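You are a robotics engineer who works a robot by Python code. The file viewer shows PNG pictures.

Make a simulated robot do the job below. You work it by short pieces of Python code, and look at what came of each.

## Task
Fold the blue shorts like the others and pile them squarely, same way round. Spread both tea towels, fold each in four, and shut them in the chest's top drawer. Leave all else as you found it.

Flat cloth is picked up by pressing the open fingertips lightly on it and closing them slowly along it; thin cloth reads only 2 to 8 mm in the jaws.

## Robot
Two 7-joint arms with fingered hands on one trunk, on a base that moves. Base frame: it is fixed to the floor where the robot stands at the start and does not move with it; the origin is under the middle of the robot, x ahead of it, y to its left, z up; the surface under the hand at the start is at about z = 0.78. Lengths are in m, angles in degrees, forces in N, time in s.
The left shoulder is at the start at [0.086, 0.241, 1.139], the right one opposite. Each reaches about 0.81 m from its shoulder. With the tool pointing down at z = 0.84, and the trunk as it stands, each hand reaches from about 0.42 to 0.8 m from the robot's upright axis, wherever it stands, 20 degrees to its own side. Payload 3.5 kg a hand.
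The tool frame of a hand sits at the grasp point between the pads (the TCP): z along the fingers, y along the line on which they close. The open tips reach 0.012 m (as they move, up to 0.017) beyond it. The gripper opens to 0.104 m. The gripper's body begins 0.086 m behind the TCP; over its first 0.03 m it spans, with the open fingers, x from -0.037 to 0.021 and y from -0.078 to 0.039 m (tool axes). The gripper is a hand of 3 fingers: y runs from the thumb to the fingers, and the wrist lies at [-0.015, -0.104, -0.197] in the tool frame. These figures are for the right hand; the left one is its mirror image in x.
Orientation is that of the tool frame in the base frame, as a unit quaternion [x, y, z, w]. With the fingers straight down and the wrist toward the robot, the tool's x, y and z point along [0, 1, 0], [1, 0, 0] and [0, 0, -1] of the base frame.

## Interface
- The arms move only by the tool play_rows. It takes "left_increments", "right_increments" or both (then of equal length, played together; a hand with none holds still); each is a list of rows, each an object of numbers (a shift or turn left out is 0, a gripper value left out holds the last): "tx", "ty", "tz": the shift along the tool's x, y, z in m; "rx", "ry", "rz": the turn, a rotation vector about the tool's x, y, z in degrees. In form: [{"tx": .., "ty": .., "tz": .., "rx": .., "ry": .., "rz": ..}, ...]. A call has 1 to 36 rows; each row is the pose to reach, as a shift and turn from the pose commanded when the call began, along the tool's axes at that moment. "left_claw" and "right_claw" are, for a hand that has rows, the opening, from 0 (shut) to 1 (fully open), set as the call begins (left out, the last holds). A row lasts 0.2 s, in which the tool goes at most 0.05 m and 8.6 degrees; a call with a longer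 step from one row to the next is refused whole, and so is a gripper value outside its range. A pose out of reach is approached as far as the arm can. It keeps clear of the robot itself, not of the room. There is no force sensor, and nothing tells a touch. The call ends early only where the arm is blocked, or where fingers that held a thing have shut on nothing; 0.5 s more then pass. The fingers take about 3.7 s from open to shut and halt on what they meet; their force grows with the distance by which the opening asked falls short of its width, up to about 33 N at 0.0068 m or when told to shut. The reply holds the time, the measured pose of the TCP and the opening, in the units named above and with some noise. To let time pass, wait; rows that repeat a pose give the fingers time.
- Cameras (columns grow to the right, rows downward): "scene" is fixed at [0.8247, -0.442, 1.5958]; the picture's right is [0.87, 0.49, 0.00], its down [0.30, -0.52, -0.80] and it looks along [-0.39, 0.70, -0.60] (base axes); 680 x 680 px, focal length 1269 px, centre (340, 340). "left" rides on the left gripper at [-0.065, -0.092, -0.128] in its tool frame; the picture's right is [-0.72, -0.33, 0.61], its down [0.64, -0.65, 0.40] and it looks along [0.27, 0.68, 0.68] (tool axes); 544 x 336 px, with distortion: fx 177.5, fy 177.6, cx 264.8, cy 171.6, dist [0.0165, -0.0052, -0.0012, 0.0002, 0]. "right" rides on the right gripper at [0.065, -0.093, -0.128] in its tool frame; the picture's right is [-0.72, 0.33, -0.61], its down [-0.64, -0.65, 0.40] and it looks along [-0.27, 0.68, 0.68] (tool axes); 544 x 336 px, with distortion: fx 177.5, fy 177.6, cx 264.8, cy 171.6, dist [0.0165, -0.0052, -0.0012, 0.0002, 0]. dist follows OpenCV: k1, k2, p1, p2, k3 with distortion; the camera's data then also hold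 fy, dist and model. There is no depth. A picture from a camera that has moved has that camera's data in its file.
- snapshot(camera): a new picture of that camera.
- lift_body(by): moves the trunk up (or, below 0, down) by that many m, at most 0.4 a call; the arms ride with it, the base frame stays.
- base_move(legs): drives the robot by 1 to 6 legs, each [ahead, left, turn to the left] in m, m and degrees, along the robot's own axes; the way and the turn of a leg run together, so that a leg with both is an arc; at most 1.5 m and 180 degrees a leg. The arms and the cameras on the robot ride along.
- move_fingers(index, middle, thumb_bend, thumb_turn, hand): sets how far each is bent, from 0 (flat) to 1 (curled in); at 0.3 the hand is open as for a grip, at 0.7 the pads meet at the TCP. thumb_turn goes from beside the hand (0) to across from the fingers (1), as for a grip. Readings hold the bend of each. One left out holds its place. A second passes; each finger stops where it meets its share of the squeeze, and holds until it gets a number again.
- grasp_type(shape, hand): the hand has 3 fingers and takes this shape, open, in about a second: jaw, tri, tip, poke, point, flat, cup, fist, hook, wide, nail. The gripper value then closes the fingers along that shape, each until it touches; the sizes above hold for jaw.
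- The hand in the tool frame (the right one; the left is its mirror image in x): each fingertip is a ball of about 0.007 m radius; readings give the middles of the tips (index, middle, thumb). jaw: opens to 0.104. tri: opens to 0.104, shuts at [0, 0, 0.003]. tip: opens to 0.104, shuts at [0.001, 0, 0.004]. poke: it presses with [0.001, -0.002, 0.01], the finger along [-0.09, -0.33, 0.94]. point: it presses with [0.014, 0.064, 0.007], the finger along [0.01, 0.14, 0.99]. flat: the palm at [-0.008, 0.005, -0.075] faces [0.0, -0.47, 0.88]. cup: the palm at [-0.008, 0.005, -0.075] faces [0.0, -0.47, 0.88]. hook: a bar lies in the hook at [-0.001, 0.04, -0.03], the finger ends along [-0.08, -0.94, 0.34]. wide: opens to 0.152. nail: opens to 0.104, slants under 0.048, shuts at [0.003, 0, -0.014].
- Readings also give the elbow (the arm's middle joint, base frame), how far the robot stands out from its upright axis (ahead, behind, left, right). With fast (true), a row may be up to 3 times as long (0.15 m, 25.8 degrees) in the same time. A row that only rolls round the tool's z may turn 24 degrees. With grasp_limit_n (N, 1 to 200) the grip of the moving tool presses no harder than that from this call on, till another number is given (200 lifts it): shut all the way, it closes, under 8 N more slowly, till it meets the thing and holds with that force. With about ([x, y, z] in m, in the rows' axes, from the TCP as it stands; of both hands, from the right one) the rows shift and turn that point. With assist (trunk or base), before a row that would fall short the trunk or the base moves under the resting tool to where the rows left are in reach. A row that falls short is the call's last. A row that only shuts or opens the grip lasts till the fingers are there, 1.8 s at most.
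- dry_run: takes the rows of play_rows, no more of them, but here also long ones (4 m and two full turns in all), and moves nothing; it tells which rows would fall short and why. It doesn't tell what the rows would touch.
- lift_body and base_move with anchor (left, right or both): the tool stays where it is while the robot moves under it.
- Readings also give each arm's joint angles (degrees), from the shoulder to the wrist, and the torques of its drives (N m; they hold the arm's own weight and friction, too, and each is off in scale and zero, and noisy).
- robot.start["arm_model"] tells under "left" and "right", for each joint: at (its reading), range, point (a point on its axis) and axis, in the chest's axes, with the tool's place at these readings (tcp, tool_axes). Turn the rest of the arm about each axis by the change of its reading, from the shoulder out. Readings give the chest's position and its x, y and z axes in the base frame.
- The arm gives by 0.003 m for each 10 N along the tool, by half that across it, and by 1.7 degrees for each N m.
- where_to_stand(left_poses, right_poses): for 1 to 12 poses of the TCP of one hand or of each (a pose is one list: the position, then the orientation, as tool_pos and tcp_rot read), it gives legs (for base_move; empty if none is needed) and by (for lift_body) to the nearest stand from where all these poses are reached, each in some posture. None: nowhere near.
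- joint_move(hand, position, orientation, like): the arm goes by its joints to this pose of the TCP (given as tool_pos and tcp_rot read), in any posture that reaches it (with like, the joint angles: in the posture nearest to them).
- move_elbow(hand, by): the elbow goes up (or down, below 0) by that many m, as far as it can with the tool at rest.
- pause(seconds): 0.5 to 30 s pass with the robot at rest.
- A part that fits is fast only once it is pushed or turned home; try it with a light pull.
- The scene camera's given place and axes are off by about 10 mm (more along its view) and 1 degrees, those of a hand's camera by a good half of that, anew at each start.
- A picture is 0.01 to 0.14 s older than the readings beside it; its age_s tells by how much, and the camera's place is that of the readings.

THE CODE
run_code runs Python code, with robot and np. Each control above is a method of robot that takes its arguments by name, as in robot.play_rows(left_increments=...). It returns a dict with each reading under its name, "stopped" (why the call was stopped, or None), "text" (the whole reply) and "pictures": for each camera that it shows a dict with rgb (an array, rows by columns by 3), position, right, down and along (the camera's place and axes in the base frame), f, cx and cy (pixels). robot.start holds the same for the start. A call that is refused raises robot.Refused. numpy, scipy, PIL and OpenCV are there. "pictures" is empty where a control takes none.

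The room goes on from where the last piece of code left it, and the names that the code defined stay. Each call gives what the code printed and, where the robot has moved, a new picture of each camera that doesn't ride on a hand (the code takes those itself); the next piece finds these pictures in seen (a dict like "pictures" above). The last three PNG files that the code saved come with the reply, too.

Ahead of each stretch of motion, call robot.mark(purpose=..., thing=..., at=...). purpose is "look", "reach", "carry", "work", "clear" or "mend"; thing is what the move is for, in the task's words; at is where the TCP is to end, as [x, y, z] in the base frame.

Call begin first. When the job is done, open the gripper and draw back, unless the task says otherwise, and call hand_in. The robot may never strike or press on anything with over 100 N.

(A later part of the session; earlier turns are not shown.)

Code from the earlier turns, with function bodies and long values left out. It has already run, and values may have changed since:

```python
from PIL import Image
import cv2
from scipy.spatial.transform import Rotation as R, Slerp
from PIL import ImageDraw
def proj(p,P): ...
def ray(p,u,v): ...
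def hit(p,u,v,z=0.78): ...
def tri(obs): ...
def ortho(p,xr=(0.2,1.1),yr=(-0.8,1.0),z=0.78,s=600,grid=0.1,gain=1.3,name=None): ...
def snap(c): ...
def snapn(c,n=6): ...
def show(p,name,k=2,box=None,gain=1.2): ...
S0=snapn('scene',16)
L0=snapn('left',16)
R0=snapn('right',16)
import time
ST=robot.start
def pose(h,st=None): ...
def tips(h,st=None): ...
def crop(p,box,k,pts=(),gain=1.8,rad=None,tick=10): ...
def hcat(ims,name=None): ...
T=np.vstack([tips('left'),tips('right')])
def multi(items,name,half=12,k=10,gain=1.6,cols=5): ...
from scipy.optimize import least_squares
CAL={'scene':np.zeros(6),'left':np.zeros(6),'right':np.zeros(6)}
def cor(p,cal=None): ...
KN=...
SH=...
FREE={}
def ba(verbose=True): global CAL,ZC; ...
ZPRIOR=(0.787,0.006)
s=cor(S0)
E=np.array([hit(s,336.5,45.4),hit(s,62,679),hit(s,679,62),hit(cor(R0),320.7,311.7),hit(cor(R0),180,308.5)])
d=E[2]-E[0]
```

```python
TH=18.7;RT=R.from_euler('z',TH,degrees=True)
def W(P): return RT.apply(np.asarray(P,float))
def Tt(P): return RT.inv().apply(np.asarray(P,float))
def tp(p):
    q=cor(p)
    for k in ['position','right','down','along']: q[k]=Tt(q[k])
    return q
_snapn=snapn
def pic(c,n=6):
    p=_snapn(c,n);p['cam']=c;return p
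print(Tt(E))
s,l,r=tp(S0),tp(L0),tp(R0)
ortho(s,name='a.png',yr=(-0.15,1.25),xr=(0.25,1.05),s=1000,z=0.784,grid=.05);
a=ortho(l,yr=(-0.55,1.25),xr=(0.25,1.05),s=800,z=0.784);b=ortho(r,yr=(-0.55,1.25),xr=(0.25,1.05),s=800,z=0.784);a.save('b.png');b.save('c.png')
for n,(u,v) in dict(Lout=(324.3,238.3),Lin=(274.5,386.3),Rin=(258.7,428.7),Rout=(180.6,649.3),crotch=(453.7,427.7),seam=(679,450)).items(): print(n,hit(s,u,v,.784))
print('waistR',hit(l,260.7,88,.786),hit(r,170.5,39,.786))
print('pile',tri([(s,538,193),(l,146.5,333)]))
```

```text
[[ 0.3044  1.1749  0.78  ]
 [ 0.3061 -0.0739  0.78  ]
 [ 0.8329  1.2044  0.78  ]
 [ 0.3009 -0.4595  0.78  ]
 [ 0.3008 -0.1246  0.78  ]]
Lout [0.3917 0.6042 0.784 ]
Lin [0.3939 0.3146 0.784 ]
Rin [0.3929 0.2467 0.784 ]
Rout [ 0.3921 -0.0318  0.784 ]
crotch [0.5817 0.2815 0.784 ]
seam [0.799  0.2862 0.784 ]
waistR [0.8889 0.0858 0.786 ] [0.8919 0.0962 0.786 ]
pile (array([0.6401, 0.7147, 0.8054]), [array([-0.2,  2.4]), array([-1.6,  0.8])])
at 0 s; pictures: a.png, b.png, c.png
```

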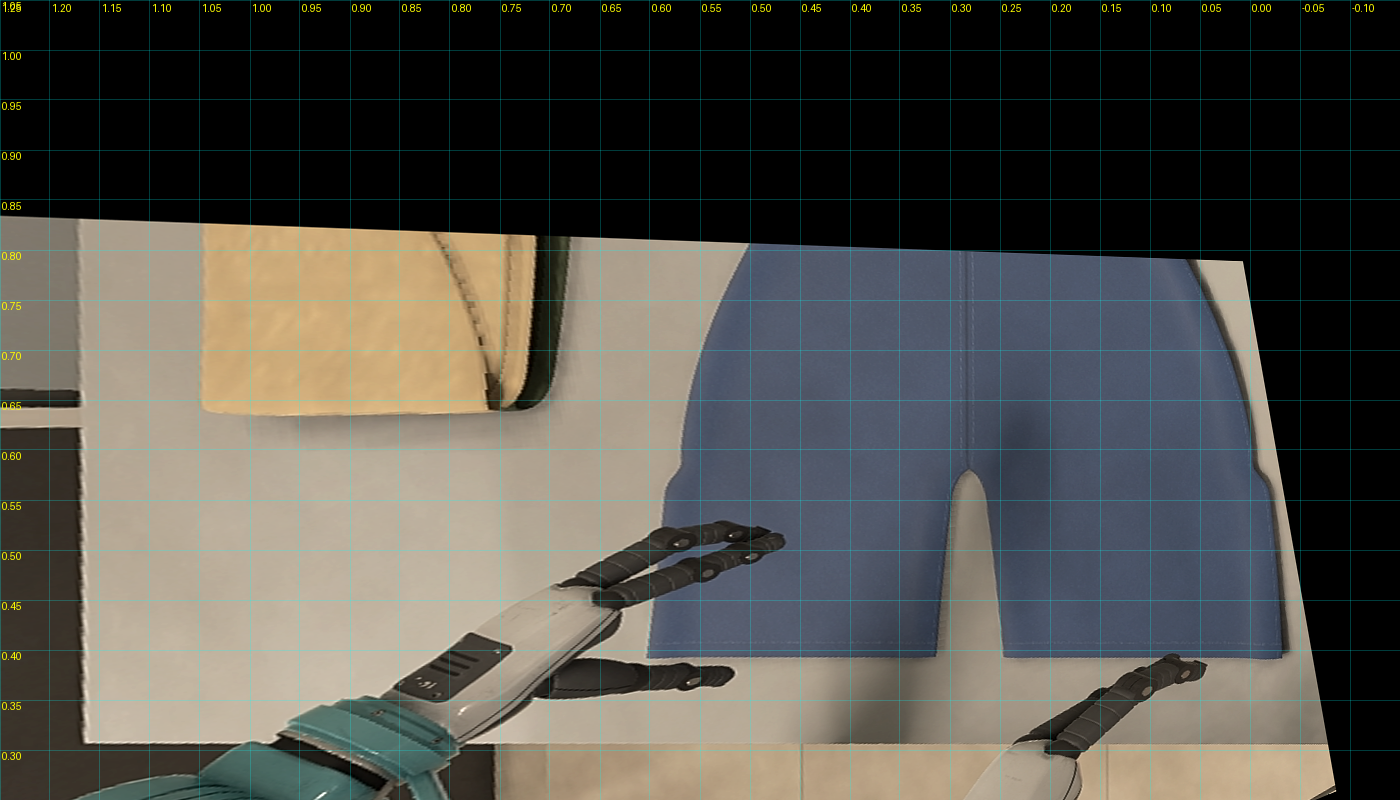

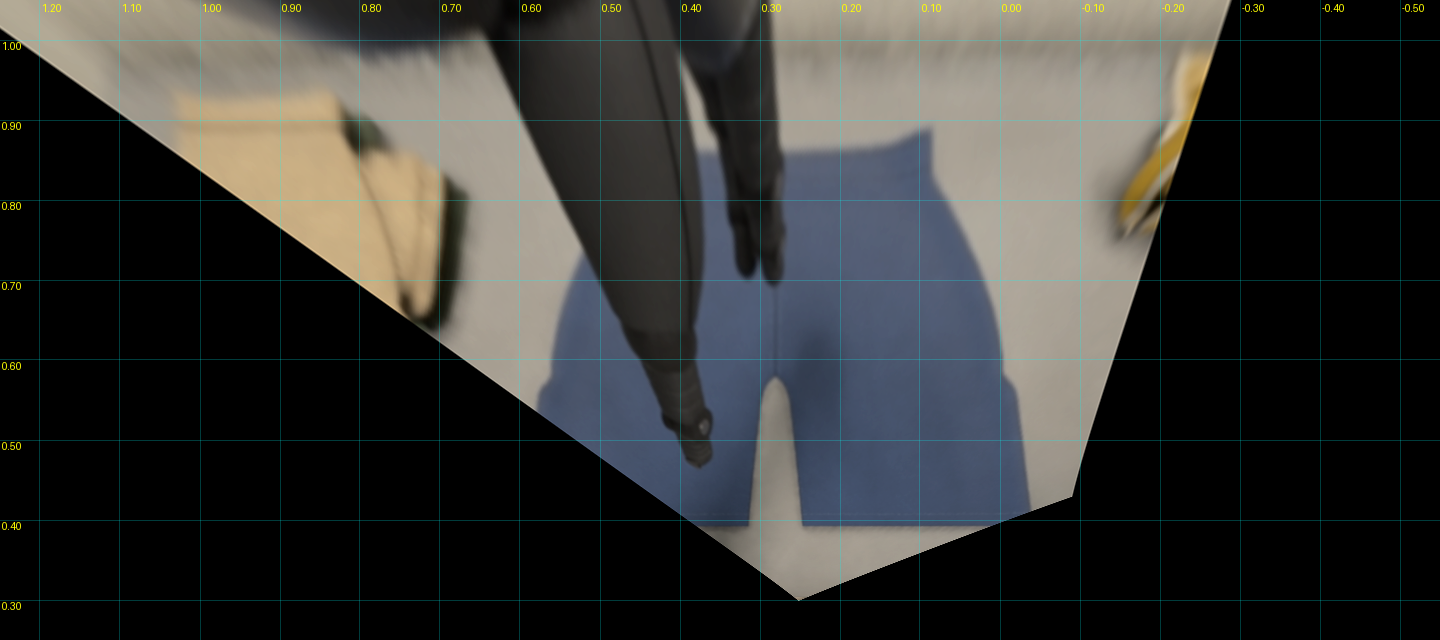

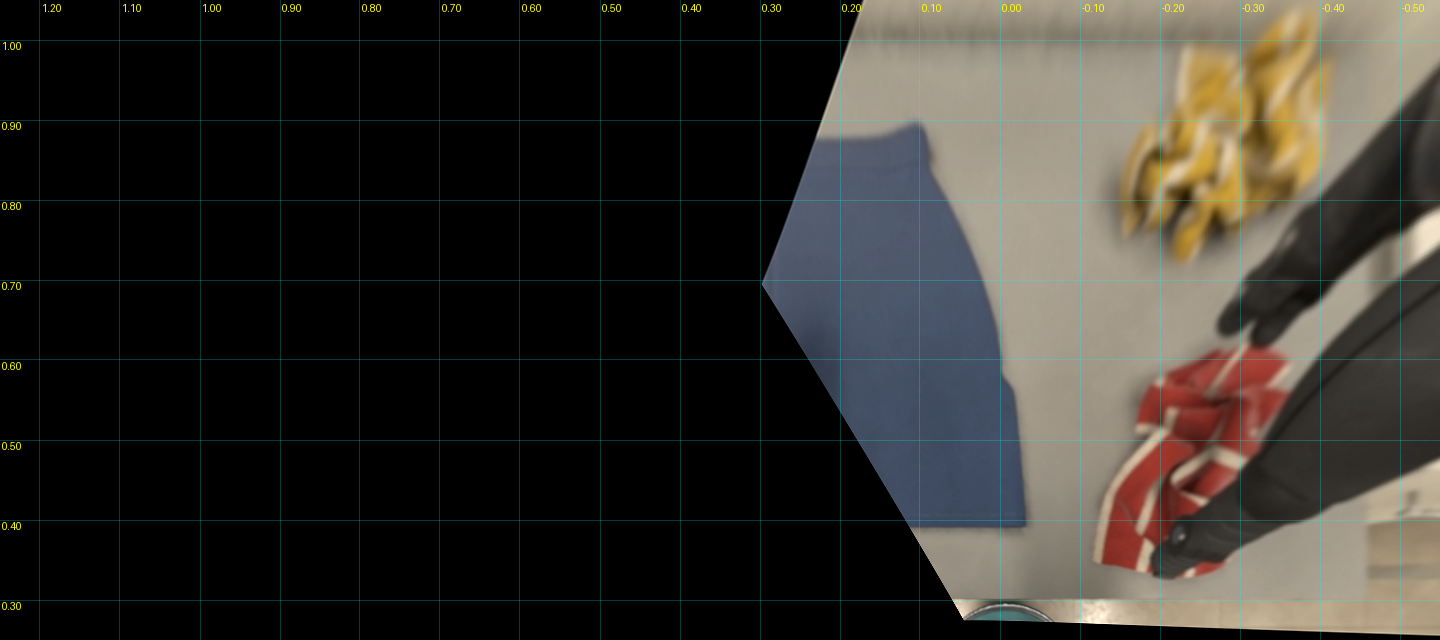

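```python
R0T=R.from_matrix(np.array([[0,1,0],[1,0,0],[0,0,-1.]]).T)
def ori(yaw=0,lean=0,roll=0):
    # table frame; lean>0: fingers point forward (along yaw); roll>0: fingers point to the left of yaw
    return R.from_euler('z',yaw,degrees=True)*R.from_euler('x',roll,degrees=True)*R.from_euler('y',-lean,degrees=True)*R0T
def unori(r):
    a=(r*R0T.inv()).as_euler('ZXY',degrees=True);return np.round([a[0],-a[2],a[1]],1)
def tpose(h,st=None):
    p,r=pose(h,st);return Tt(p),RT.inv()*r
def ttips(h,st=None): return Tt(tips(h,st))
def base(st=None):
    x,y,a=(st or ST)['robot x, y, heading'];p=Tt([x,y,0]);return np.array([p[0],p[1],a-TH])
CMD={h:tpose(h) for h in ('left','right')}
TIPLOG=[]
def upd(r,reset=False,quiet=False):
    global ST
    ST=r
    for h in ('left','right'):
        if reset: CMD[h]=tpose(h)
        TIPLOG.append((h,r[h+'_shape'],r[h+'_grip_width'],np.array(r[h+'_fingertips'])))
    if r['stopped']: print('STOPPED:',r['stopped'])
    if not quiet: status()
def status():
    for h in ('left','right'):
        p,r=tpose(h);print(h,p,unori(r),'err mm',np.round((p-CMD[h][0])*1000,1),'w',ST[h+'_grip_width'],'tipz',np.round(ttips(h)[:,2],4),'elb',np.round(Tt(ST[h+'_elbow']),2))
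    print('t',ST['clock'],'base',base(),'chest',Tt(ST['chest position']))
from scipy.interpolate import PchipInterpolator
def dist(a,b,v,w): return max(np.linalg.norm(a[0]-b[0])/v,np.degrees((a[1].inv()*b[1]).magnitude())/w)
def plan(keys,v=0.04,w=7,start=None,ease=True,n=None):
    # keys: {hand:[(pos,rot[,v]),...]}, same count; smooth path through them
    start=start or CMD;hs=list(keys);K={h:[start[h]]+[(np.array(k[0],float),k[1]) for k in keys[h]] for h in hs}
    m=len(keys[hs[0]])
    vs=[min([(keys[h][i][2] if len(keys[h][i])>2 else v) for h in hs]) for i in range(m)]
    seg=[max(0.3,max(dist(K[h][i],K[h][i+1],vs[i],w) for h in hs)) for i in range(m)]
    t=np.r_[0,np.cumsum(seg)]
    N=n or int(np.ceil(t[-1]+(1.5 if ease else 0)))
    while True:
        if ease and N>=4:
            sp=np.ones(N);sp[0]=sp[-1]=0.45;sp[1]=sp[-2]=0.85
        else: sp=np.ones(N)
        ts=np.cumsum(sp)/sp.sum()*t[-1];ts[-1]=t[-1];out={}
        for h in hs:
            P=np.array([k[0] for k in K[h]]);Q=np.array([k[1].as_quat() for k in K[h]])
            for i in range(1,len(Q)):
                if Q[i]@Q[i-1]<0:Q[i]*=-1
            out[h]=[(p,R.from_quat(q)) for p,q in zip(PchipInterpolator(t,P)(ts),PchipInterpolator(t,Q)(ts))]
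        if max(dist(a,b,0.049,8.4) for h in hs for a,b in zip([start[h]]+out[h][:-1],out[h]))<=1: return out
        N+=1
def torows(path,ref):
    p0,r0=ref;rows=[]
    for p,r in path:
        t=r0.inv().apply(p-p0);a=(r0.inv()*r).as_rotvec(degrees=True)
        rows.append(dict(zip(['tx','ty','tz','rx','ry','rz'],[round(float(x),5) for x in np.r_[t,a]])))
    return rows
def play(paths,claw=None,quiet=False,**kw):
    n=len(next(iter(paths.values())));k=-(-n//36);cuts=np.linspace(0,n,k+1).round().astype(int)
    for a,b in zip(cuts[:-1],cuts[1:]):
        args={h+'_increments':torows(p[a:b],CMD[h]) for h,p in paths.items()}
        for h,c in (claw or {}).items(): args[h+'_claw']=float(c)
        r=robot.play_rows(**args,**kw)
        for h,p in paths.items(): CMD[h]=p[b-1]
        bad=bool(r['stopped']) or 'short' in r['text']
        upd(r,reset=bad,quiet=True)
        if bad: print(r['text'][:700]);break
    if not quiet: status()
    return not bad
def go(left=None,right=None,claw=None,v=0.04,w=7,n=None,ease=True,quiet=False,**kw):
    keys={h:k for h,k in (('left',left),('right',right)) if k is not None}
    return play(plan(keys,v,w,n=n,ease=ease),claw,quiet,**kw)
def rel(b,b2,pr):
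    # pose pr, as seen from stand b, put in front of stand b2
    q=R.from_euler('z',b2[2]-b[2],degrees=True);return q.apply(np.array(pr[0])-[b[0],b[1],0])+[b2[0],b2[1],0],q*pr[1]
def dry(left=None,right=None,at=None):
    args={}
    for h,k in (('left',left),('right',right)):
        if k is None: continue
        k=[(np.array(x[0],float),x[1]) for x in k]
        if at is not None:k=[rel(at,base(),x) for x in k]
        args[h+'_increments']=torows(k,CMD[h])
    return robot.dry_run(**args)
def mark(purpose,thing,at): robot.mark(purpose=purpose,thing=thing,at=[round(float(x),3) for x in W(at)])
def legto(b,b0=None):
    # one arc leg from the present stand to b
    b0=base() if b0 is None else b0
    d=R.from_euler('z',-b0[2],degrees=True).apply([b[0]-b0[0],b[1]-b0[1],0])[:2];a=np.radians(b[2]-b0[2])
    if abs(a)>1e-4:
        M=np.array([[np.sin(a),-(1-np.cos(a))],[1-np.cos(a),np.sin(a)]])/a;d=np.linalg.solve(M,d)
    return [float(d[0]),float(d[1]),float(np.degrees(a))]
def wts(left=None,right=None):
    f=lambda k:[list(map(float,np.r_[W(p),(RT*r).as_quat()])) for p,r in k]
    a={}
    if left:a['left_poses']=f(left)
    if right:a['right_poses']=f(right)
    return robot.where_to_stand(**a)
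status()
r=wts([((0.83,0.46,0.79),ori(-45)),((0.83,0.1,0.80),ori(-45))],[((0.42,0.58,0.79),ori(0)),((0.42,-0.02,0.8),ori(0))]);print(r['text'],[k for k in r])
r=wts([((0.83,0.46,0.79),ori(-45))],[((0.42,0.58,0.79),ori(0))]);print(r['text'])
r=wts([((0.95,0.2,0.79),ori(0))],[((0.95,-0.2,0.79),ori(0))]);print(r['text'])
r=dry([((0.6,0.5,0.9),ori(-30)),((0.83,0.46,0.79),ori(-45))],[((0.4,0.4,0.9),ori(0)),((0.42,0.58,0.79),ori(0))],at=(0.02,0.55,-45));print(r['text'],[k for k in r])
```

```text
left [0.4776 0.3003 0.9298] [-18.7  -0.    0. ] err mm [0. 0. 0.] w 0.1035 tipz [0.927  0.9252 0.9284] elb [0.17 0.46 0.98]
right [ 0.395  -0.1077  1.0038] [-18.7  -0.1   0.1] err mm [0. 0. 0.] w 0.1035 tipz [1.0007 0.9999 1.002 ] elb [ 0.27 -0.37  1.22]
t 0.0 base [  0.0015  -0.0026 -18.6   ] chest [ 0.0626 -0.0212  1.1428]
legs: None
by: None ['stopped', 'text', 'legs', 'by', 'pictures']
legs: [[-0.075, 0.75, 0.0], [0.0, 0.0, -60.0]]
by: 0.1
legs: None
by: None
right hand would fall short: row 2 (row 2: joint 2 at its end (1 is at the shoulder); short by 0.064 m and 0.0 degrees; no clear posture reaches the last pose from here; it does with the base -0.071 m ahead and 0.071 to the left; it does with the tool turned by [15.0, 0.0, 0.0] degrees about the base axes; with assist the robot looks for a place from which the rows are in reach)
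left fingertips at the last pose, as now bent (base frame): [[0.696, 0.502, 0.787], [0.697, 0.519, 0.786], [0.579, 0.508, 0.788]]
right fingertips at the last pose, as now bent (base frame): [[0.3, 0.348, 0.787], [0.313, 0.337, 0.786], [0.222, 0.261, 0.788]] ['stopped', 'text', 'right hand would fall short', 'left fingertips at the last pose, as now bent (base frame)', 'right fingertips at the last pose, as now bent (base frame)', 'pictures']
at 0 s; pictures: scene
```

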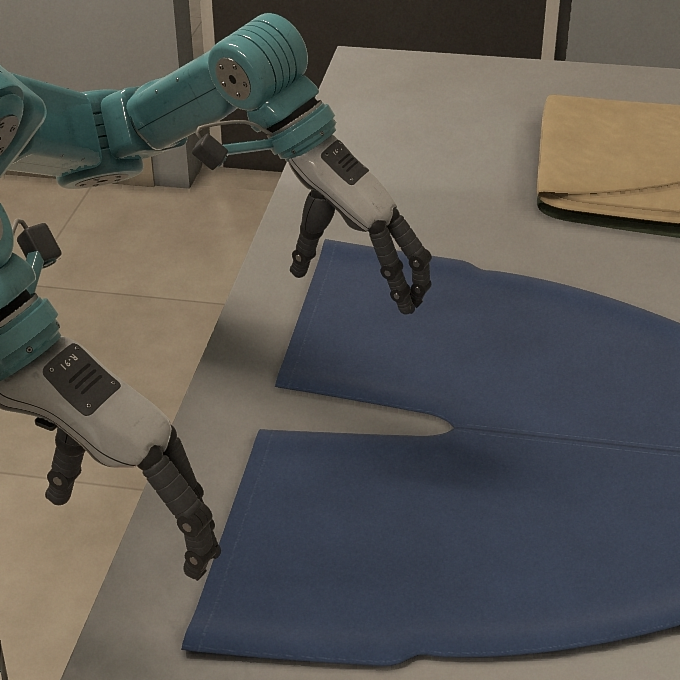

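```python
AM=robot.start['arm_model']
def rodr(a,t):
    K=np.array([[0,-a[2],a[1]],[a[2],0,-a[0]],[-a[1],a[0],0]]);return np.eye(3)+np.sin(t)*K+(1-np.cos(t))*K@K
MD={h:dict(q0=np.array(AM[h]['at']),lim=np.array(AM[h]['range']),P=np.array(AM[h]['point']),A=np.array(AM[h]['axis'])/np.linalg.norm(AM[h]['axis'],axis=1)[:,None],tcp=np.array(AM[h]['tcp']),Rt=R.from_matrix(np.array(AM[h]['tool_axes']).T).as_matrix()) for h in AM}
def fk(h,q):
    m=MD[h];Rm=np.eye(3);t=np.zeros(3);Ps=[];As=[]
    for i in range(7):
        Ps.append(Rm@m['P'][i]+t);As.append(Rm@m['A'][i])
        Ri=rodr(m['A'][i],np.radians(q[i]-m['q0'][i]));t=t+Rm@(m['P'][i]-Ri@m['P'][i]);Rm=Rm@Ri
    return Rm@m['tcp']+t,Rm@m['Rt'],np.array(Ps),np.array(As)
def chest(b=None,ch=None):
    # chest pose in the table frame for stand b; ch=(ahead,z,pitch)
    b=base() if b is None else b
    if ch is None: ch=chnow()
    q=R.from_euler('z',b[2],degrees=True)
    return q.apply([ch[0],0,ch[1]])+[b[0],b[1],0],(q*R.from_euler('y',ch[2],degrees=True)).as_matrix()
def chnow():
    b=base();d=Tt(ST['chest position'])-[b[0],b[1],0]
    return (R.from_euler('z',-b[2],degrees=True).apply(d)[0],d[2],np.degrees(np.arcsin(-ST['chest axes'][0][2])))
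def ik(h,p,r,C,q,it=60,mg=4):
    m=MD[h];pc=C[1].T@(np.array(p)-C[0]);Rc=C[1].T@r.as_matrix();q=np.array(q,float)
    lo,hi=m['lim'][:,0]+mg,m['lim'][:,1]-mg;lo[3]=max(lo[3],12)
    for i in range(it):
        x,Rm,Ps,As=fk(h,q);D=Rc@Rm.T
        e=np.r_[pc-x,0.25*cv2.Rodrigues(D)[0].ravel()]
        if np.linalg.norm(e)<3e-4:break
        J=np.vstack([np.cross(As,x-Ps).T,0.25*As.T])
        n=np.linalg.norm(e);es=e*min(1,0.08/n)
        for _ in range(2):
            dq=J.T@np.linalg.solve(J@J.T+1e-3*np.eye(6),es)
            blk=((q<=lo+1e-6)&(dq<0))|((q>=hi-1e-6)&(dq>0))
            if not blk.any():break
            J=J*(~blk)
        q=np.clip(q+np.degrees(dq),lo,hi)
    return q,np.linalg.norm(e)
def body(h,q,C):
    x,Rm,Ps,As=fk(h,q);f=lambda p:C[1]@p+C[0];sg=1 if h=='right' else -1
    S,E,Wr,X=f(Ps[1]),f(Ps[3]),f(Ps[5]),f(x);cam=f(x+Rm@[sg*.065,-.093,-.128]);palm=f(x+Rm@[0,-.01,-.09])
    return [(S,E,.055),(E,Wr,.045),(Wr,palm,.045),(palm,X,.03),(cam,cam,.025)]
def clear(A,B):
    s=np.linspace(0,1,8)[:,None];best=9
    for a0,a1,ra in A:
        for b0,b1,rb in B:
            best=min(best,np.linalg.norm((a0+(a1-a0)*s)[:,None]-(b0+(b1-b0)*s)[None],axis=2).min()-ra-rb)
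    return best
SEED={'left':[[-17.7,50.3,51,136.4,65.4,-88.4,12.4],[40,50,60,70,80,-50,30],[116.9,9.2,90.4,120.6,109.5,-97,69.7]],'right':[[-17.7,50.3,-51,136.4,-65.4,88.4,-12.4],[40,50,-60,70,-80,50,-30],[116.9,9.2,-90.4,120.6,-109.5,97,-69.7]]}
def best(h,p,r,C):
    o=[ik(h,p,r,C,s) for s in SEED[h]];return min(o,key=lambda t:round(t[1],3))
print(chnow())
t0=time.time()
for hd in (-30,-45,-60,-75):
  for u0 in (0.03,0.1):
    row=''
    for v0 in (0.3,0.4,0.5,0.6,0.7,0.8):
        C=chest((u0,v0,hd))
        ql,el=best('left',(0.82,0.46,0.79),ori(-35),C);qr,er=best('right',(0.43,0.575,0.79),ori(10),C)
        ql2,el2=best('left',(0.82,0.10,0.81),ori(-40,25),C);qr2,er2=best('right',(0.43,-0.01,0.81),ori(0),C)
        row+=' | %.1f: %3d %3d c%3d / %3d %3d'%(v0,el*1e3,er*1e3,1e3*clear(body('left',ql,C),body('right',qr,C)),el2*1e3,er2*1e3)
    print(hd,u0,row)
print(time.time()-t0)
```

```text
(np.float64(0.06380339348379957), np.float64(1.1428), np.float64(10.579520286455708))
-30 0.03  | 0.3:   0 221 c163 /   0   0 | 0.4:   0  95 c126 /  28   0 | 0.5:   0  20 c 75 /  87   0 | 0.6:   6   0 c 87 / 154   0 | 0.7:  45   0 c117 / 227  14 | 0.8:  95   0 c137 / 304  78
-30 0.1  | 0.3:   0 171 c129 /   0   0 | 0.4:   0  85 c112 /   0   0 | 0.5:   0   2 c 80 /  42   0 | 0.6:   0   0 c126 / 113   0 | 0.7:   0   0 c139 / 189   0 | 0.8:  51   0 c158 / 273  52
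-45 0.03  | 0.3:   0 225 c158 /   0   0 | 0.4:   0 154 c159 /   0   0 | 0.5:   0  84 c120 /  28   0 | 0.6:   0   7 c101 /  93   0 | 0.7:   0   0 c115 / 165  56 | 0.8:  42   0 c142 / 241 119
-45 0.1  | 0.3:   0 192 c143 /   0   0 | 0.4:   0 134 c121 /   0   0 | 0.5:   0  49 c107 /   0   0 | 0.6:   0   0 c119 /  52   0 | 0.7:   0   0 c160 / 127  24 | 0.8:   0   0 c161 / 207  89
-60 0.03  | 0.3:   0 217 c146 /   0   0 | 0.4:   0 179 c129 /   0   0 | 0.5:   0 133 c128 /   0   1 | 0.6:   0  97 c167 /  37  50 | 0.7:   0  13 c133 / 106 107 | 0.8:   0   0 c129 / 181 170
-60 0.1  | 0.3:   0 167 c110 /   0   0 | 0.4:   0 153 c114 /   0   0 | 0.5:   0 121 c131 /   0   0 | 0.6:   0  20 c106 /   0  12 | 0.7:   0   0 c151 /  68  72 | 0.8:   0   0 c181 / 146 137
-75 0.03  | 0.3:   0 184 c163 /   0  33 | 0.4:   0 177 c107 /   0  44 | 0.5:   0 142 c109 /   0  63 | 0.6:   0 110 c130 /   0 120 | 0.7:   0  73 c168 /  57 163 | 0.8:   0  46 c162 / 129 225
-75 0.1  | 0.3:   0 137 c103 /   0   0 | 0.4:   0 134 c 81 /   0   0 | 0.5:   0 109 c106 /   0  14 | 0.6:   0  59 c114 /   0  66 | 0.7:   0  19 c123 /  16 124 | 0.8:   0   0 c174 /  92 191
7.098689556121826
at 0 s; pictures: none, as the robot has not moved
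```

```python
def fold1(yl,yr,D,ub=0.82):
    L=[((0.68,0.62,0.92),ori((yl-50)/2)),((ub,0.46,0.86),ori(yl)),((ub,0.46,0.79),ori(yl)),((ub,0.282+D/2,0.87),ori(yl)),((ub,0.11+D,0.81),ori(yl,10))]
    Rr=[((0.40,0.50,0.95),ori((yr-40)/2)),((0.42,0.575,0.86),ori(yr)),((0.42,0.575,0.79),ori(yr)),((0.42,0.282+D/2,0.97),ori(yr)),((0.42,-0.01+D,0.81),ori(yr))]
    return L,Rr
def short(r):
    t=r['text'];return ' || '.join(l[:1]+l[l.find('short')+6:][:130] for l in t.split('\n') if 'fall short' in l) or 'OK'
for yl,yr in ((-70,-40),(-60,-20)):
  for b in [(0.06,0.68,-45),(0.06,0.74,-52),(0.10,0.70,-45),(0.10,0.76,-55),(0.10,0.82,-62)]:
    L,Rr=fold1(yl,yr,0.24)
    r=dry(L,Rr,at=b);C=chest(b)
    ql,el=best('left',*L[2],C);qr,er=best('right',*Rr[2],C)
    print(yl,yr,b,round(el,3),round(er,3),round(clear(body('left',ql,C),body('right',qr,C)),3),short(r))
```

```text
-70 -40 (0.06, 0.68, -45) 0.0 0.002 0.08 l row 4, 5 (row 4: the arm is stretched; short by 0.02 m and 0.0 degrees; the last pose is in reach with the trunk moved by -0.15 m
-70 -40 (0.06, 0.74, -52) 0.0 0.0 0.098 l row 4, 5 (row 4: the arm is stretched; short by 0.05 m and 0.0 degrees; the last pose is in reach with the trunk moved by -0.15 m
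-70 -40 (0.1, 0.7, -45) 0.0 0.0 0.111 r row 2, 3, 4 (row 2: the arm would meet the robot's body; short by 0.034 m and 0.0 degrees; another posture of the arm reaches the
-70 -40 (0.1, 0.76, -55) 0.0 0.0 0.126 OK
-70 -40 (0.1, 0.82, -62) 0.0 0.0 0.138 l row 5 (row 5: the arm is stretched; short by 0.032 m and 4.0 degrees; the last pose is in reach with the trunk moved by -0.1 m; w
-60 -20 (0.06, 0.68, -45) 0.0 0.0 0.111 l row 5 (row 5: the arm is stretched; short by 0.023 m and 3.0 degrees; the last pose is in reach with the trunk moved by -0.1 m; w
-60 -20 (0.06, 0.74, -52) 0.0 0.0 0.126 l row 5 (row 5: the arm is stretched; short by 0.056 m and 7.0 degrees; the last pose is in reach with the trunk moved by -0.1 m; w
-60 -20 (0.1, 0.7, -45) 0.0 0.0 0.137 r row 2, 3 (row 2: the arm would meet the robot's body; short by 0.03 m and 2.0 degrees; another posture of the arm reaches the las
-60 -20 (0.1, 0.76, -55) 0.0 0.0 0.153 OK
-60 -20 (0.1, 0.82, -62) 0.0 0.0 0.166 r row 5 (row 5: joint 7 at its end (1 is at the shoulder); short by 0.024 m and 0.0 degrees; another posture of the arm reaches the
at 0 s; pictures: scene
```

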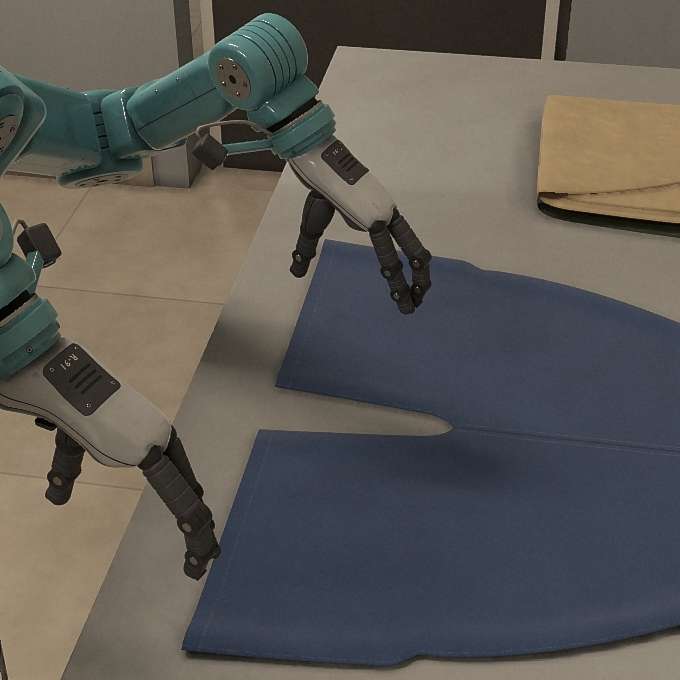

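```python
def drive(b,**kw):
    r=robot.base_move(legs=[legto(b)],**kw);upd(r,reset=True);print(r['text'][:120].split('\n')[0]);return r
def handat(h,b): return rel(base(),b,CMD[h])[0]
b=(0.03,0.62,-47)
mark('reach','blue shorts',handat('left',b))
r=drive(b)
S1=pic('scene');L1=pic('left');R1=pic('right')
show(L1,'a.png');show(R1,'b.png')
```

```text
left [0.5936 0.6669 0.9297] [-46.3  -0.    0. ] err mm [0. 0. 0.] w 0.1035 tipz [0.9269 0.9251 0.9283] elb [0.4  0.94 0.98]
right [0.3315 0.3436 1.0039] [-46.3  -0.1   0.1] err mm [0. 0. 0.] w 0.1035 tipz [1.0008 1.     1.0021] elb [0.1  0.17 1.22]
t 3.8 base [  0.0324   0.6216 -46.3   ] chest [0.0768 0.5744 1.1428]
clock: 3.8
at 4 s; pictures: scene, a.png, b.png
```

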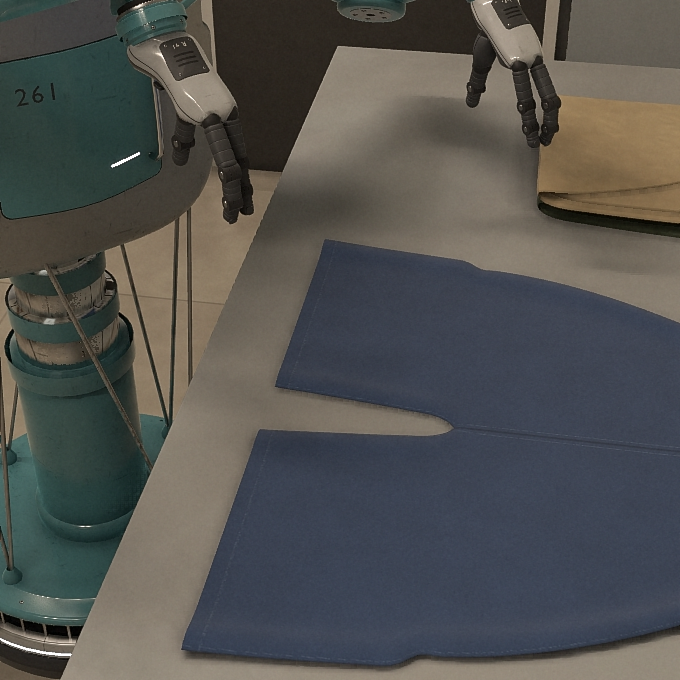

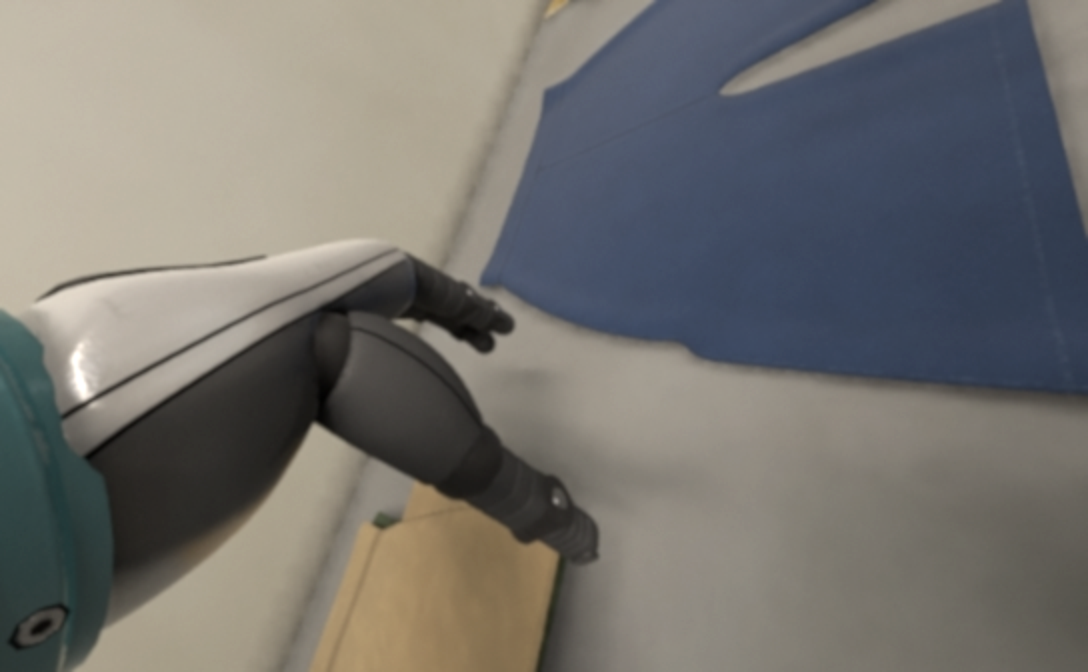

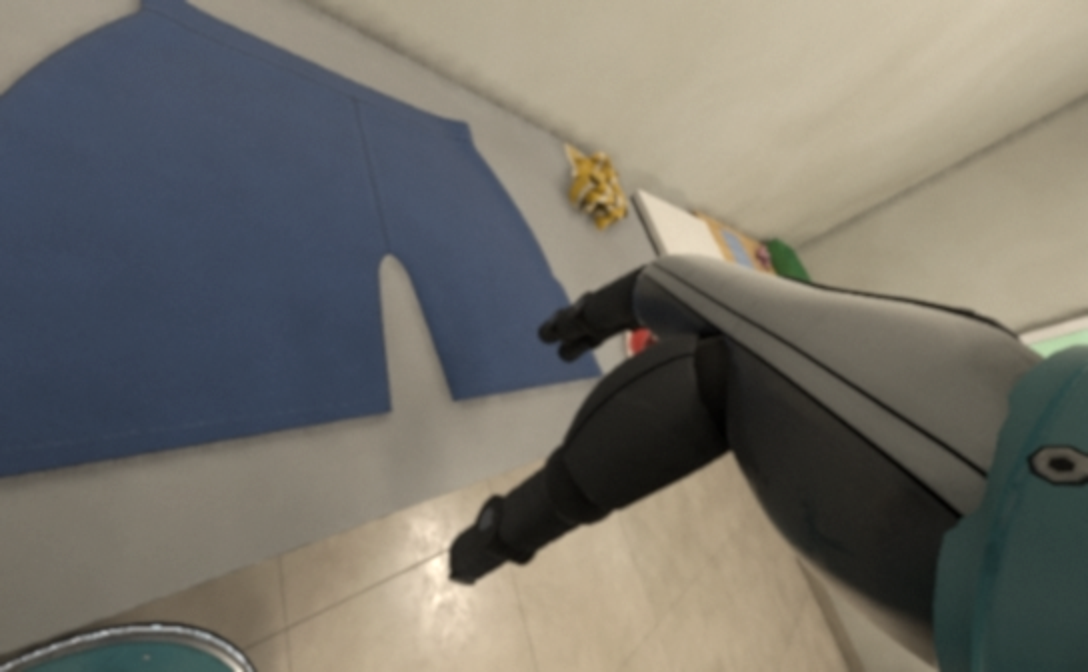

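```python
s=tp(S1)
for uv in [(211,160),(203,190),(188,208),(130,240),(0,276),(166,420),(90,612),(80,655)]:
    d=ray(s,*uv);print(uv,[np.round(s['position']+d*(v-s['position'][1])/d[1],3) for v in (0.45,0.6,0.75)])
T1=np.vstack([tips('left'),tips('right')]);ST1=ST
hcat([crop(cor(S1),(455,70,575,160),6,T1,rad=.007,gain=2.5),crop(cor(S1),(160,140,270,235),6,T1,rad=.007,gain=2.5)],'a.png')
multi([(L1,362,47),(L1,272,46),(L1,240,142),(L1,346,174),(L1,186,263),(R1,195,205),(R1,226,200),(R1,194,127),(R1,300,187),(R1,234,61),(R1,178,48),(L1,268,84),(R1,69,6),(L1,251,144),(S1,478,268)],'b.png',k=12)
a=ortho(tp(L1),yr=(-0.15,1.25),xr=(0.25,1.05),s=900,z=0.784,grid=.05);b=ortho(tp(R1),yr=(-0.15,1.25),xr=(0.25,1.05),s=900,z=0.784,grid=.05)
def vcat(ims,name):
    o=Image.new('RGB',(max(r.width for r in ims),sum(r.height for r in ims)));y=0
    for r in ims:o.paste(r,(0,y));y+=r.height
    o.save(name)
vcat([a,b],'c.png')
```

```text
(211, 160) [array([0.303, 0.45 , 0.965]), array([0.258, 0.6  , 0.88 ]), array([0.213, 0.75 , 0.796])]
(203, 190) [array([0.292, 0.45 , 0.928]), array([0.245, 0.6  , 0.839]), array([0.199, 0.75 , 0.749])]
(188, 208) [array([0.274, 0.45 , 0.904]), array([0.225, 0.6  , 0.812]), array([0.176, 0.75 , 0.719])]
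(130, 240) [array([0.204, 0.45 , 0.857]), array([0.146, 0.6  , 0.758]), array([0.089, 0.75 , 0.659])]
(0, 276) [array([0.042, 0.45 , 0.79 ]), array([-0.037,  0.6  ,  0.683]), array([-0.116,  0.75 ,  0.575])]
(166, 420) [array([0.223, 0.45 , 0.601]), array([0.168, 0.6  , 0.468]), array([0.113, 0.75 , 0.335])]
(90, 612) [array([0.081, 0.45 , 0.227]), array([0.006, 0.6  , 0.044]), array([-0.068,  0.75 , -0.138])]
(80, 655) [array([0.053, 0.45 , 0.129]), array([-0.025,  0.6  , -0.067]), array([-0.103,  0.75 , -0.263])]
at 4 s; pictures: a.png, b.png, c.png
```

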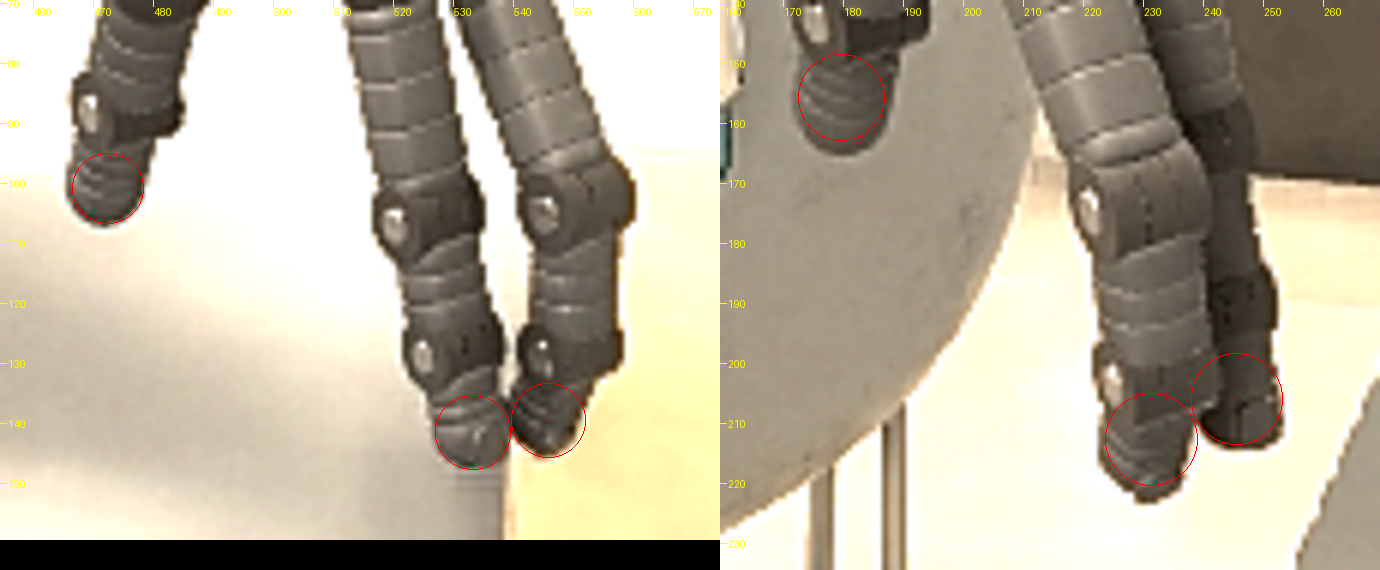

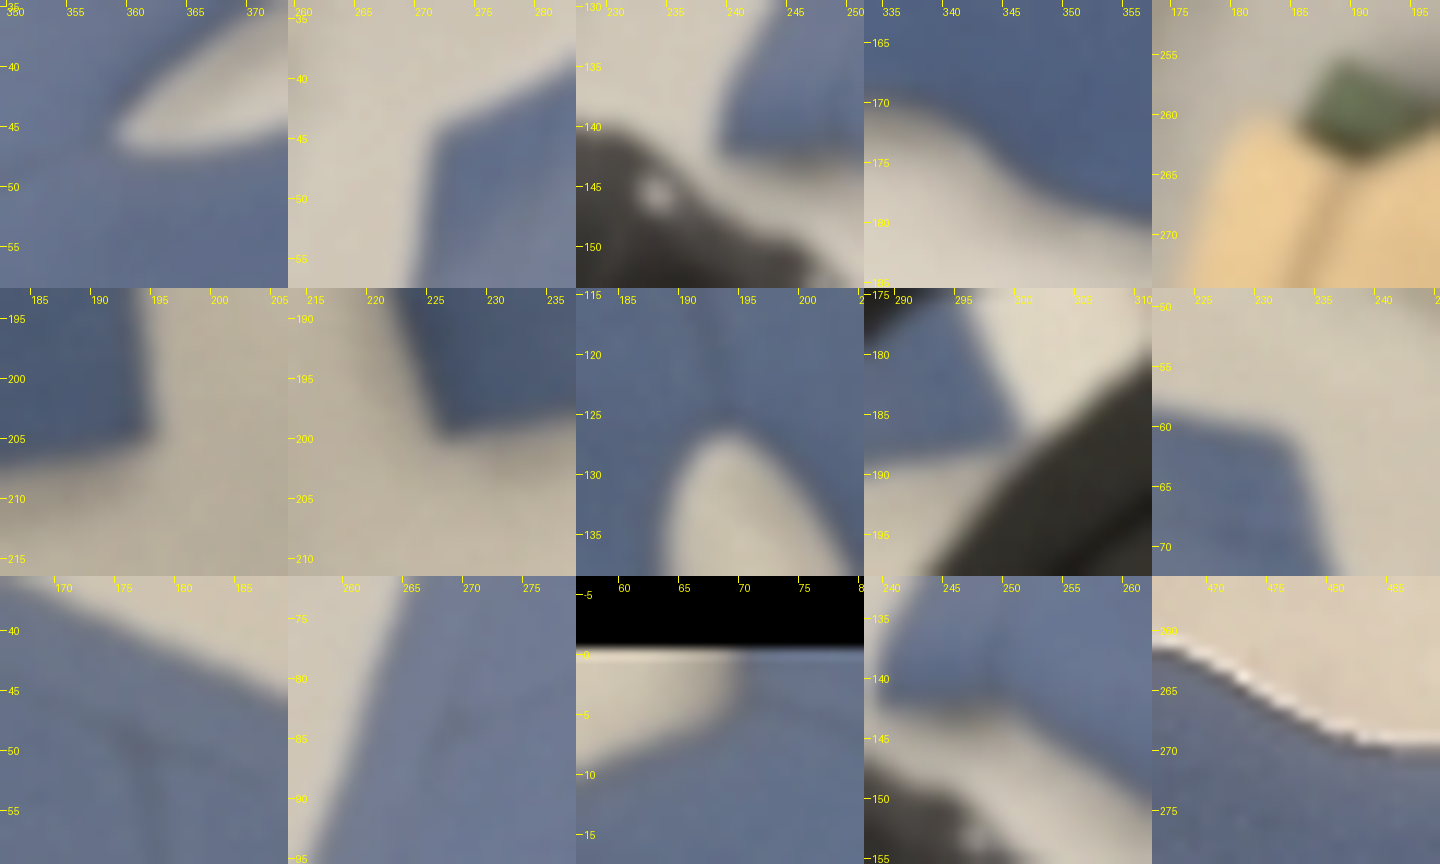

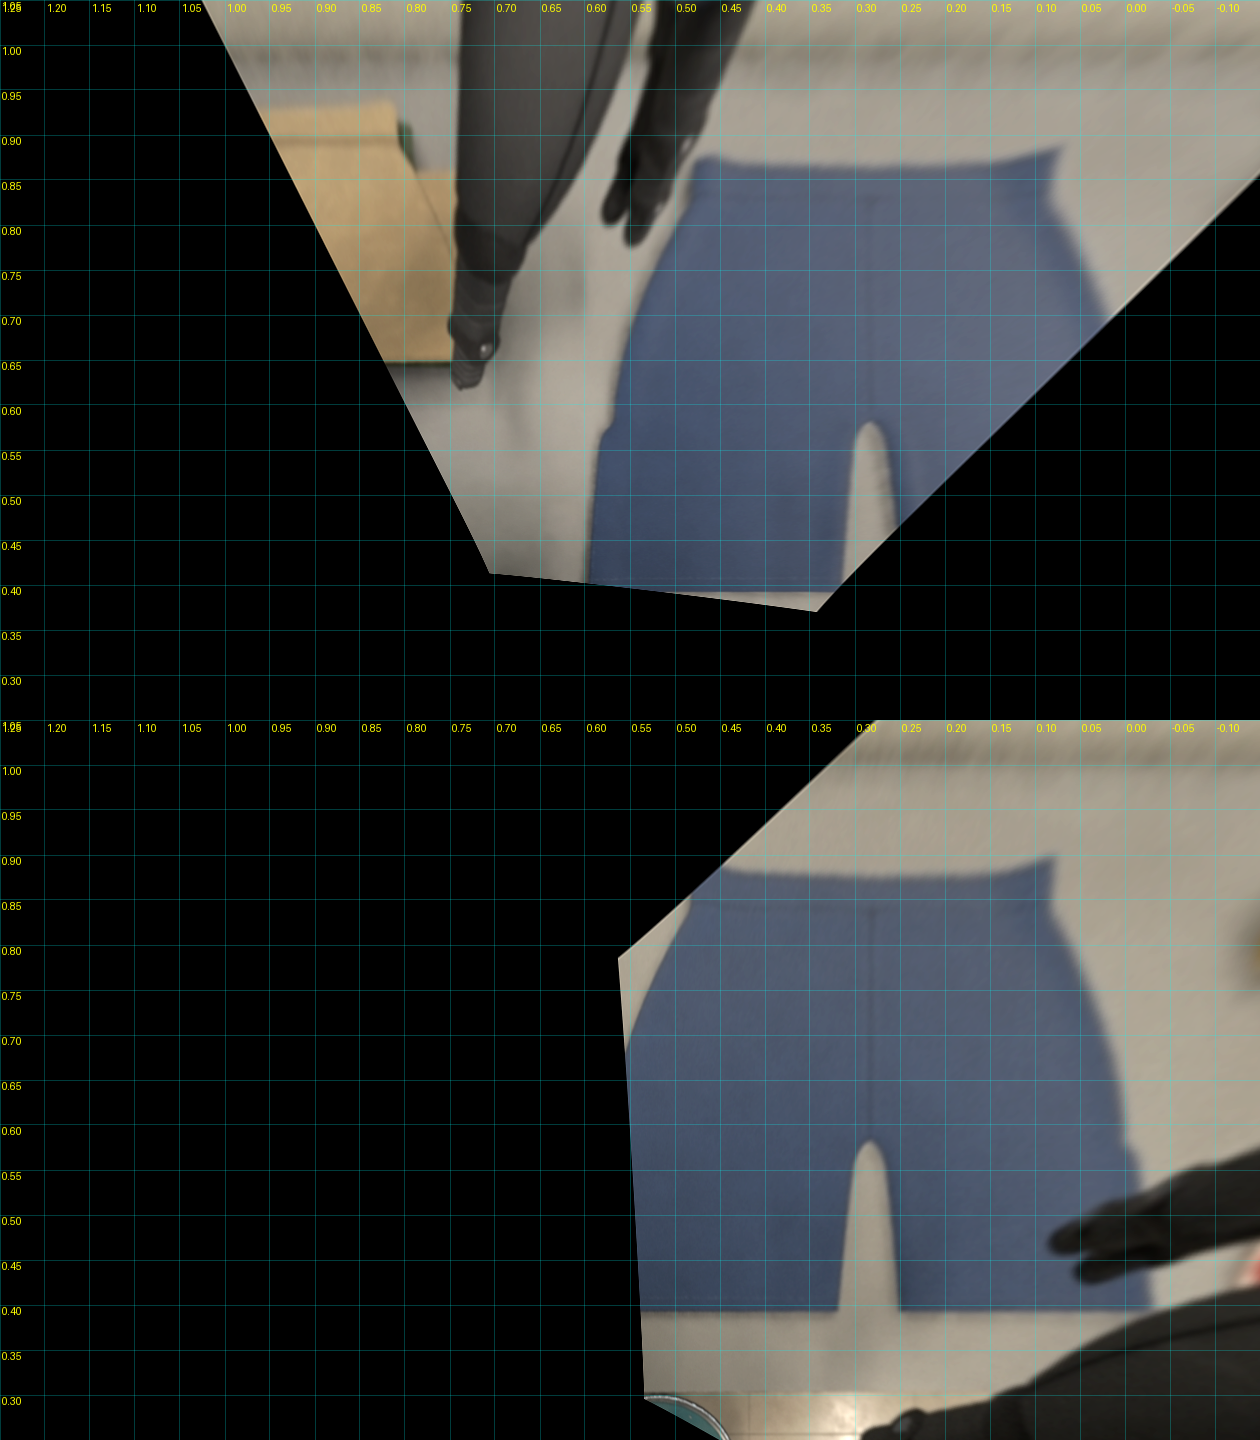

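```python
KN+=[(S1,T1[0],533,141.2,1),(S1,T1[1],545.5,139.3,1),(S1,T1[2],471.8,101,1),(S1,T1[3],245.8,207,1.5),(S1,T1[4],231,214.5,1.5),(S1,T1[5],179.7,157.5,1.2)]
SH['Lin'].append((R1,195.7,205.7));SH['Rin'].append((R1,225.8,200.2));SH['crotch']+=[(R1,193.8,126.2),(L1,359,46)];SH['Rout'].append((R1,301.3,187.2))
FREE['waistR']=[(L0,260.7,88),(R0,170.5,39),(L1,270.7,44.3),(R1,233.7,60.5)]
FREE['bandC']=[(R1,176.7,48.5),(L1,268,83)]
FREE['bandL']=[(R1,71.3,4),(L1,249,142.3)]
FREE['tanW']=[(L0,128.5,267),(L1,179.5,260.3)]
FREE['greenW']=[(L0,137,263),(L1,189,255)]
ba()
for k,o in FREE.items(): print(k,tri([(tp(p),u,v) for p,u,v in o]))
for k,o in SH.items(): print(k,tri([(tp(p),u,v) for p,u,v in o])[0])
print('waistL',[hit(tp(L1),239,142.7,z) for z in (.785,.795)],'Lout',hit(tp(S0),324.3,238.3,.785))
for yl,yr in ((-65,-35),(-55,-25)):
  for b in [(0.075,0.70,-48),(0.075,0.74,-54),(0.075,0.78,-58)]:
    L,Rr=fold1(yl,yr,0.30,0.825);L[3]=((0.825,0.42,0.86),L[3][1])
    r=dry(L,Rr,at=b);C=chest(b)
    ql,el=best('left',*L[2],C);qr,er=best('right',*Rr[2],C)
    print(yl,yr,b,round(el,3),round(er,3),round(clear(body('left',ql,C),body('right',qr,C)),3),short(r))
```

```text
prior [ 0.3 -0.8 -0. ]; prior [0.3 0.5 0.7]; prior [1.5 1.  0.1]; prior [-0.3 -0.5  0.2]; prior [-0.2 -0.7  0.4]; prior [-0.6  0.2  0.8]; prior [-0.9]; kn scene [-0.6  0.4]; kn scene [-0.3 -0.1]; kn scene [ 0.7 -0. ]; kn scene [-0.6  0.1]; kn scene [ 0.4 -0.5]; kn scene [-0. -0.]; kn left [0.1 0.5]; kn left [0.5 0.4]; kn left [-0.2 -1.8]; kn right [-0.3  0.5]; kn right [-0.  -0.3]; kn right [ 0.6 -0.9]; kn scene [-0.4  0.3]; kn scene [-0.3  0.1]; kn scene [0.2 0.1]; kn scene [-0.3 -0.1]; kn scene [ 0.2 -0.5]; kn scene [ 0.1 -0.5]; Lin scene [-0.1 -0.3]; Lin left [0.1 0. ]; Lin right [ 0.1 -0.4]; Rin scene [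 0.5 -0.2]; Rin left [0.  0.2]; Rin right [0.7 0. ]; crotch scene [ 0.5 -0. ]; crotch left [0.6 1.1]; crotch right [0.5 0.3]; crotch left [-0.7 -0.3]; Rout scene [0.4 1.4]; Rout right [-0.7  0.2]; Rout right [-0.5  0.3]; notch scene [-0.5 -0.2]; notch left [-0.4 -0.7]; notch right [ 0.1 -0.5]; waistR left [0.1 0.2]; waistR right [ 0.5 -0.7]; waistR left [0.5 0.1]; waistR right [-0.1  0.4]; bandC right [ 0.2 -0.4]; bandC left [0.5 0.2]; bandL right [-0.4  0.8]; bandL left [-1.3 -0.5]; tanW left [-1.  -0.9]; tanW left [0.8 0.4]; greenW left [-0.4 -0.4]; greenW left [0.4 0.2]; 
 {'scene': (array([ 3. , -8.1, -0.2]), array([0.26, 0.47, 0.68])), 'left': (array([5.9, 4.1, 0.5]), array([-0.21, -0.34,  0.16])), 'right': (array([-0.6, -2.6,  1.7]), array([-0.4 ,  0.15,  0.59]))} 0.7818861004330703
waistR (array([0.8755, 0.0905, 0.7952]), [array([-0. ,  0.1]), array([ 0.3, -0.6]), array([0.3, 0. ]), array([-0.1,  0.2])])
bandC (array([0.8253, 0.2842, 0.7915]), [array([ 0.1, -0.4]), array([0.3, 0.2])])
bandL (array([0.84  , 0.4788, 0.7822]), [array([-0.1,  1.1]), array([-0.6, -0.3])])
tanW (array([0.909 , 0.8068, 0.8084]), [array([-0.6, -0.4]), array([0.9, 0.3])])
greenW (array([0.9135, 0.7945, 0.7883]), [array([-0.2, -0.2]), array([0.4, 0.2])])
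Lin [0.3923 0.3178 0.7812]
Rin [0.3921 0.2495 0.7812]
crotch [0.5825 0.2832 0.7819]
Rout [ 0.3918 -0.033   0.7838]
notch [ 0.5836 -0.0028  0.7809]
waistL [array([0.8775, 0.4776, 0.785 ]), array([0.8626, 0.4856, 0.795 ])] Lout [0.3915 0.603  0.785 ]
-65 -35 (0.075, 0.7, -48) 0.0 0.0 0.102 OK
-65 -35 (0.075, 0.74, -54) 0.0 0.0 0.114 OK
-65 -35 (0.075, 0.78, -58) 0.0 0.0 0.123 OK
-55 -25 (0.075, 0.7, -48) 0.0 0.0 0.115 OK
-55 -25 (0.075, 0.74, -54) 0.0 0.0 0.125 OK
-55 -25 (0.075, 0.78, -58) 0.0 0.0 0.134 OK
at 4 s; pictures: scene
```

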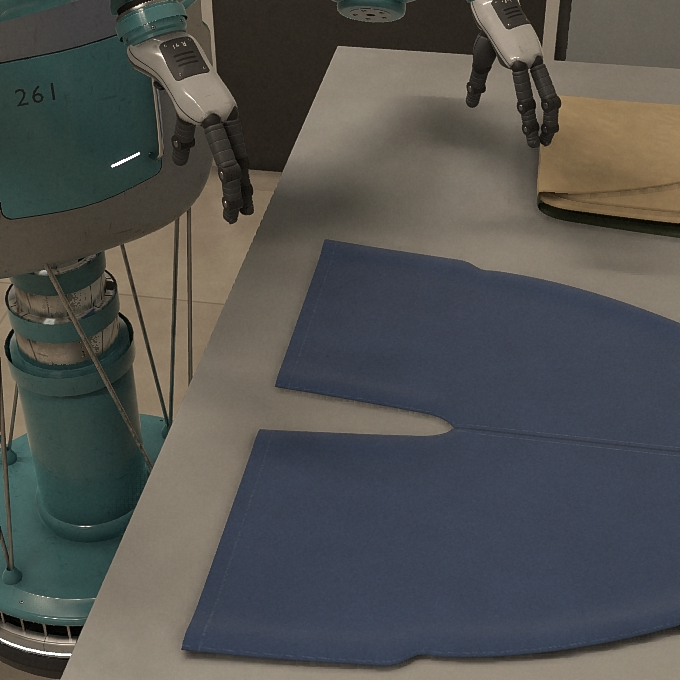

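```python
b=(0.072,0.72,-52)
mark('reach','blue shorts',handat('left',b))
r=drive(b)
L2=pic('left');R2=pic('right');S2=pic('scene')
YL,YR=-65,-35
GL=np.array([0.832,0.458,0.0]);GR=np.array([0.414,0.580,0.0])
L=[((0.76,0.58,0.915),ori(-60)),(GL+[0,0,.835],ori(YL))]
Rr=[((0.39,0.52,0.92),ori(-42)),(GR+[0,0,.835],ori(YR))]
pl=plan({'left':L,'right':Rr})
r=dry(pl['left'],pl['right']);print(short(r))
if short(r)=='OK':
    mark('reach','blue shorts',L[-1][0])
    play(pl,claw={'left':.45,'right':.45})
    print(ST['left_fingertips'],ST['right_fingertips'])
    L3=pic('left');R3=pic('right');show(L3,'a.png');show(R3,'b.png')
show(L2,'c.png')
```

```text
left [0.6339 0.7046 0.9299] [-52.4  -0.    0. ] err mm [0. 0. 0.] w 0.1035 tipz [0.9271 0.9253 0.9285] elb [0.47 1.   0.98]
right [0.3391 0.4105 1.0038] [-52.4  -0.1   0.1] err mm [0. 0. 0.] w 0.1035 tipz [1.0007 0.9999 1.002 ] elb [0.09 0.26 1.22]
t 5.4 base [  0.0719   0.7208 -52.6   ] chest [0.1102 0.667  1.1428]
clock: 5.4
OK
left [0.8321 0.4583 0.8341] [-65.2  -0.2   0.1] err mm [ 0.1  0.3 -0.9] w 0.0467 tipz [0.8297 0.83   0.8321] elb [0.59 0.74 1.02]
right [0.4144 0.5804 0.8352] [-35.    0.   -0.3] err mm [0.4 0.4 0.2] w 0.045 tipz [0.8312 0.8308 0.8323] elb [0.19 0.38 1.03]
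t 8.1 base [  0.072    0.7212 -52.6   ] chest [0.1108 0.6674 1.1423]
[[-0.0058, 0.0295, 0.0043], [0.0108, 0.0302, 0.004], [0.0002, -0.0309, 0.0021]] [[0.0063, 0.0299, 0.004], [-0.011, 0.0302, 0.0045], [0.0, -0.031, 0.0029]]
at 8 s; pictures: scene, a.png, b.png, c.png
```

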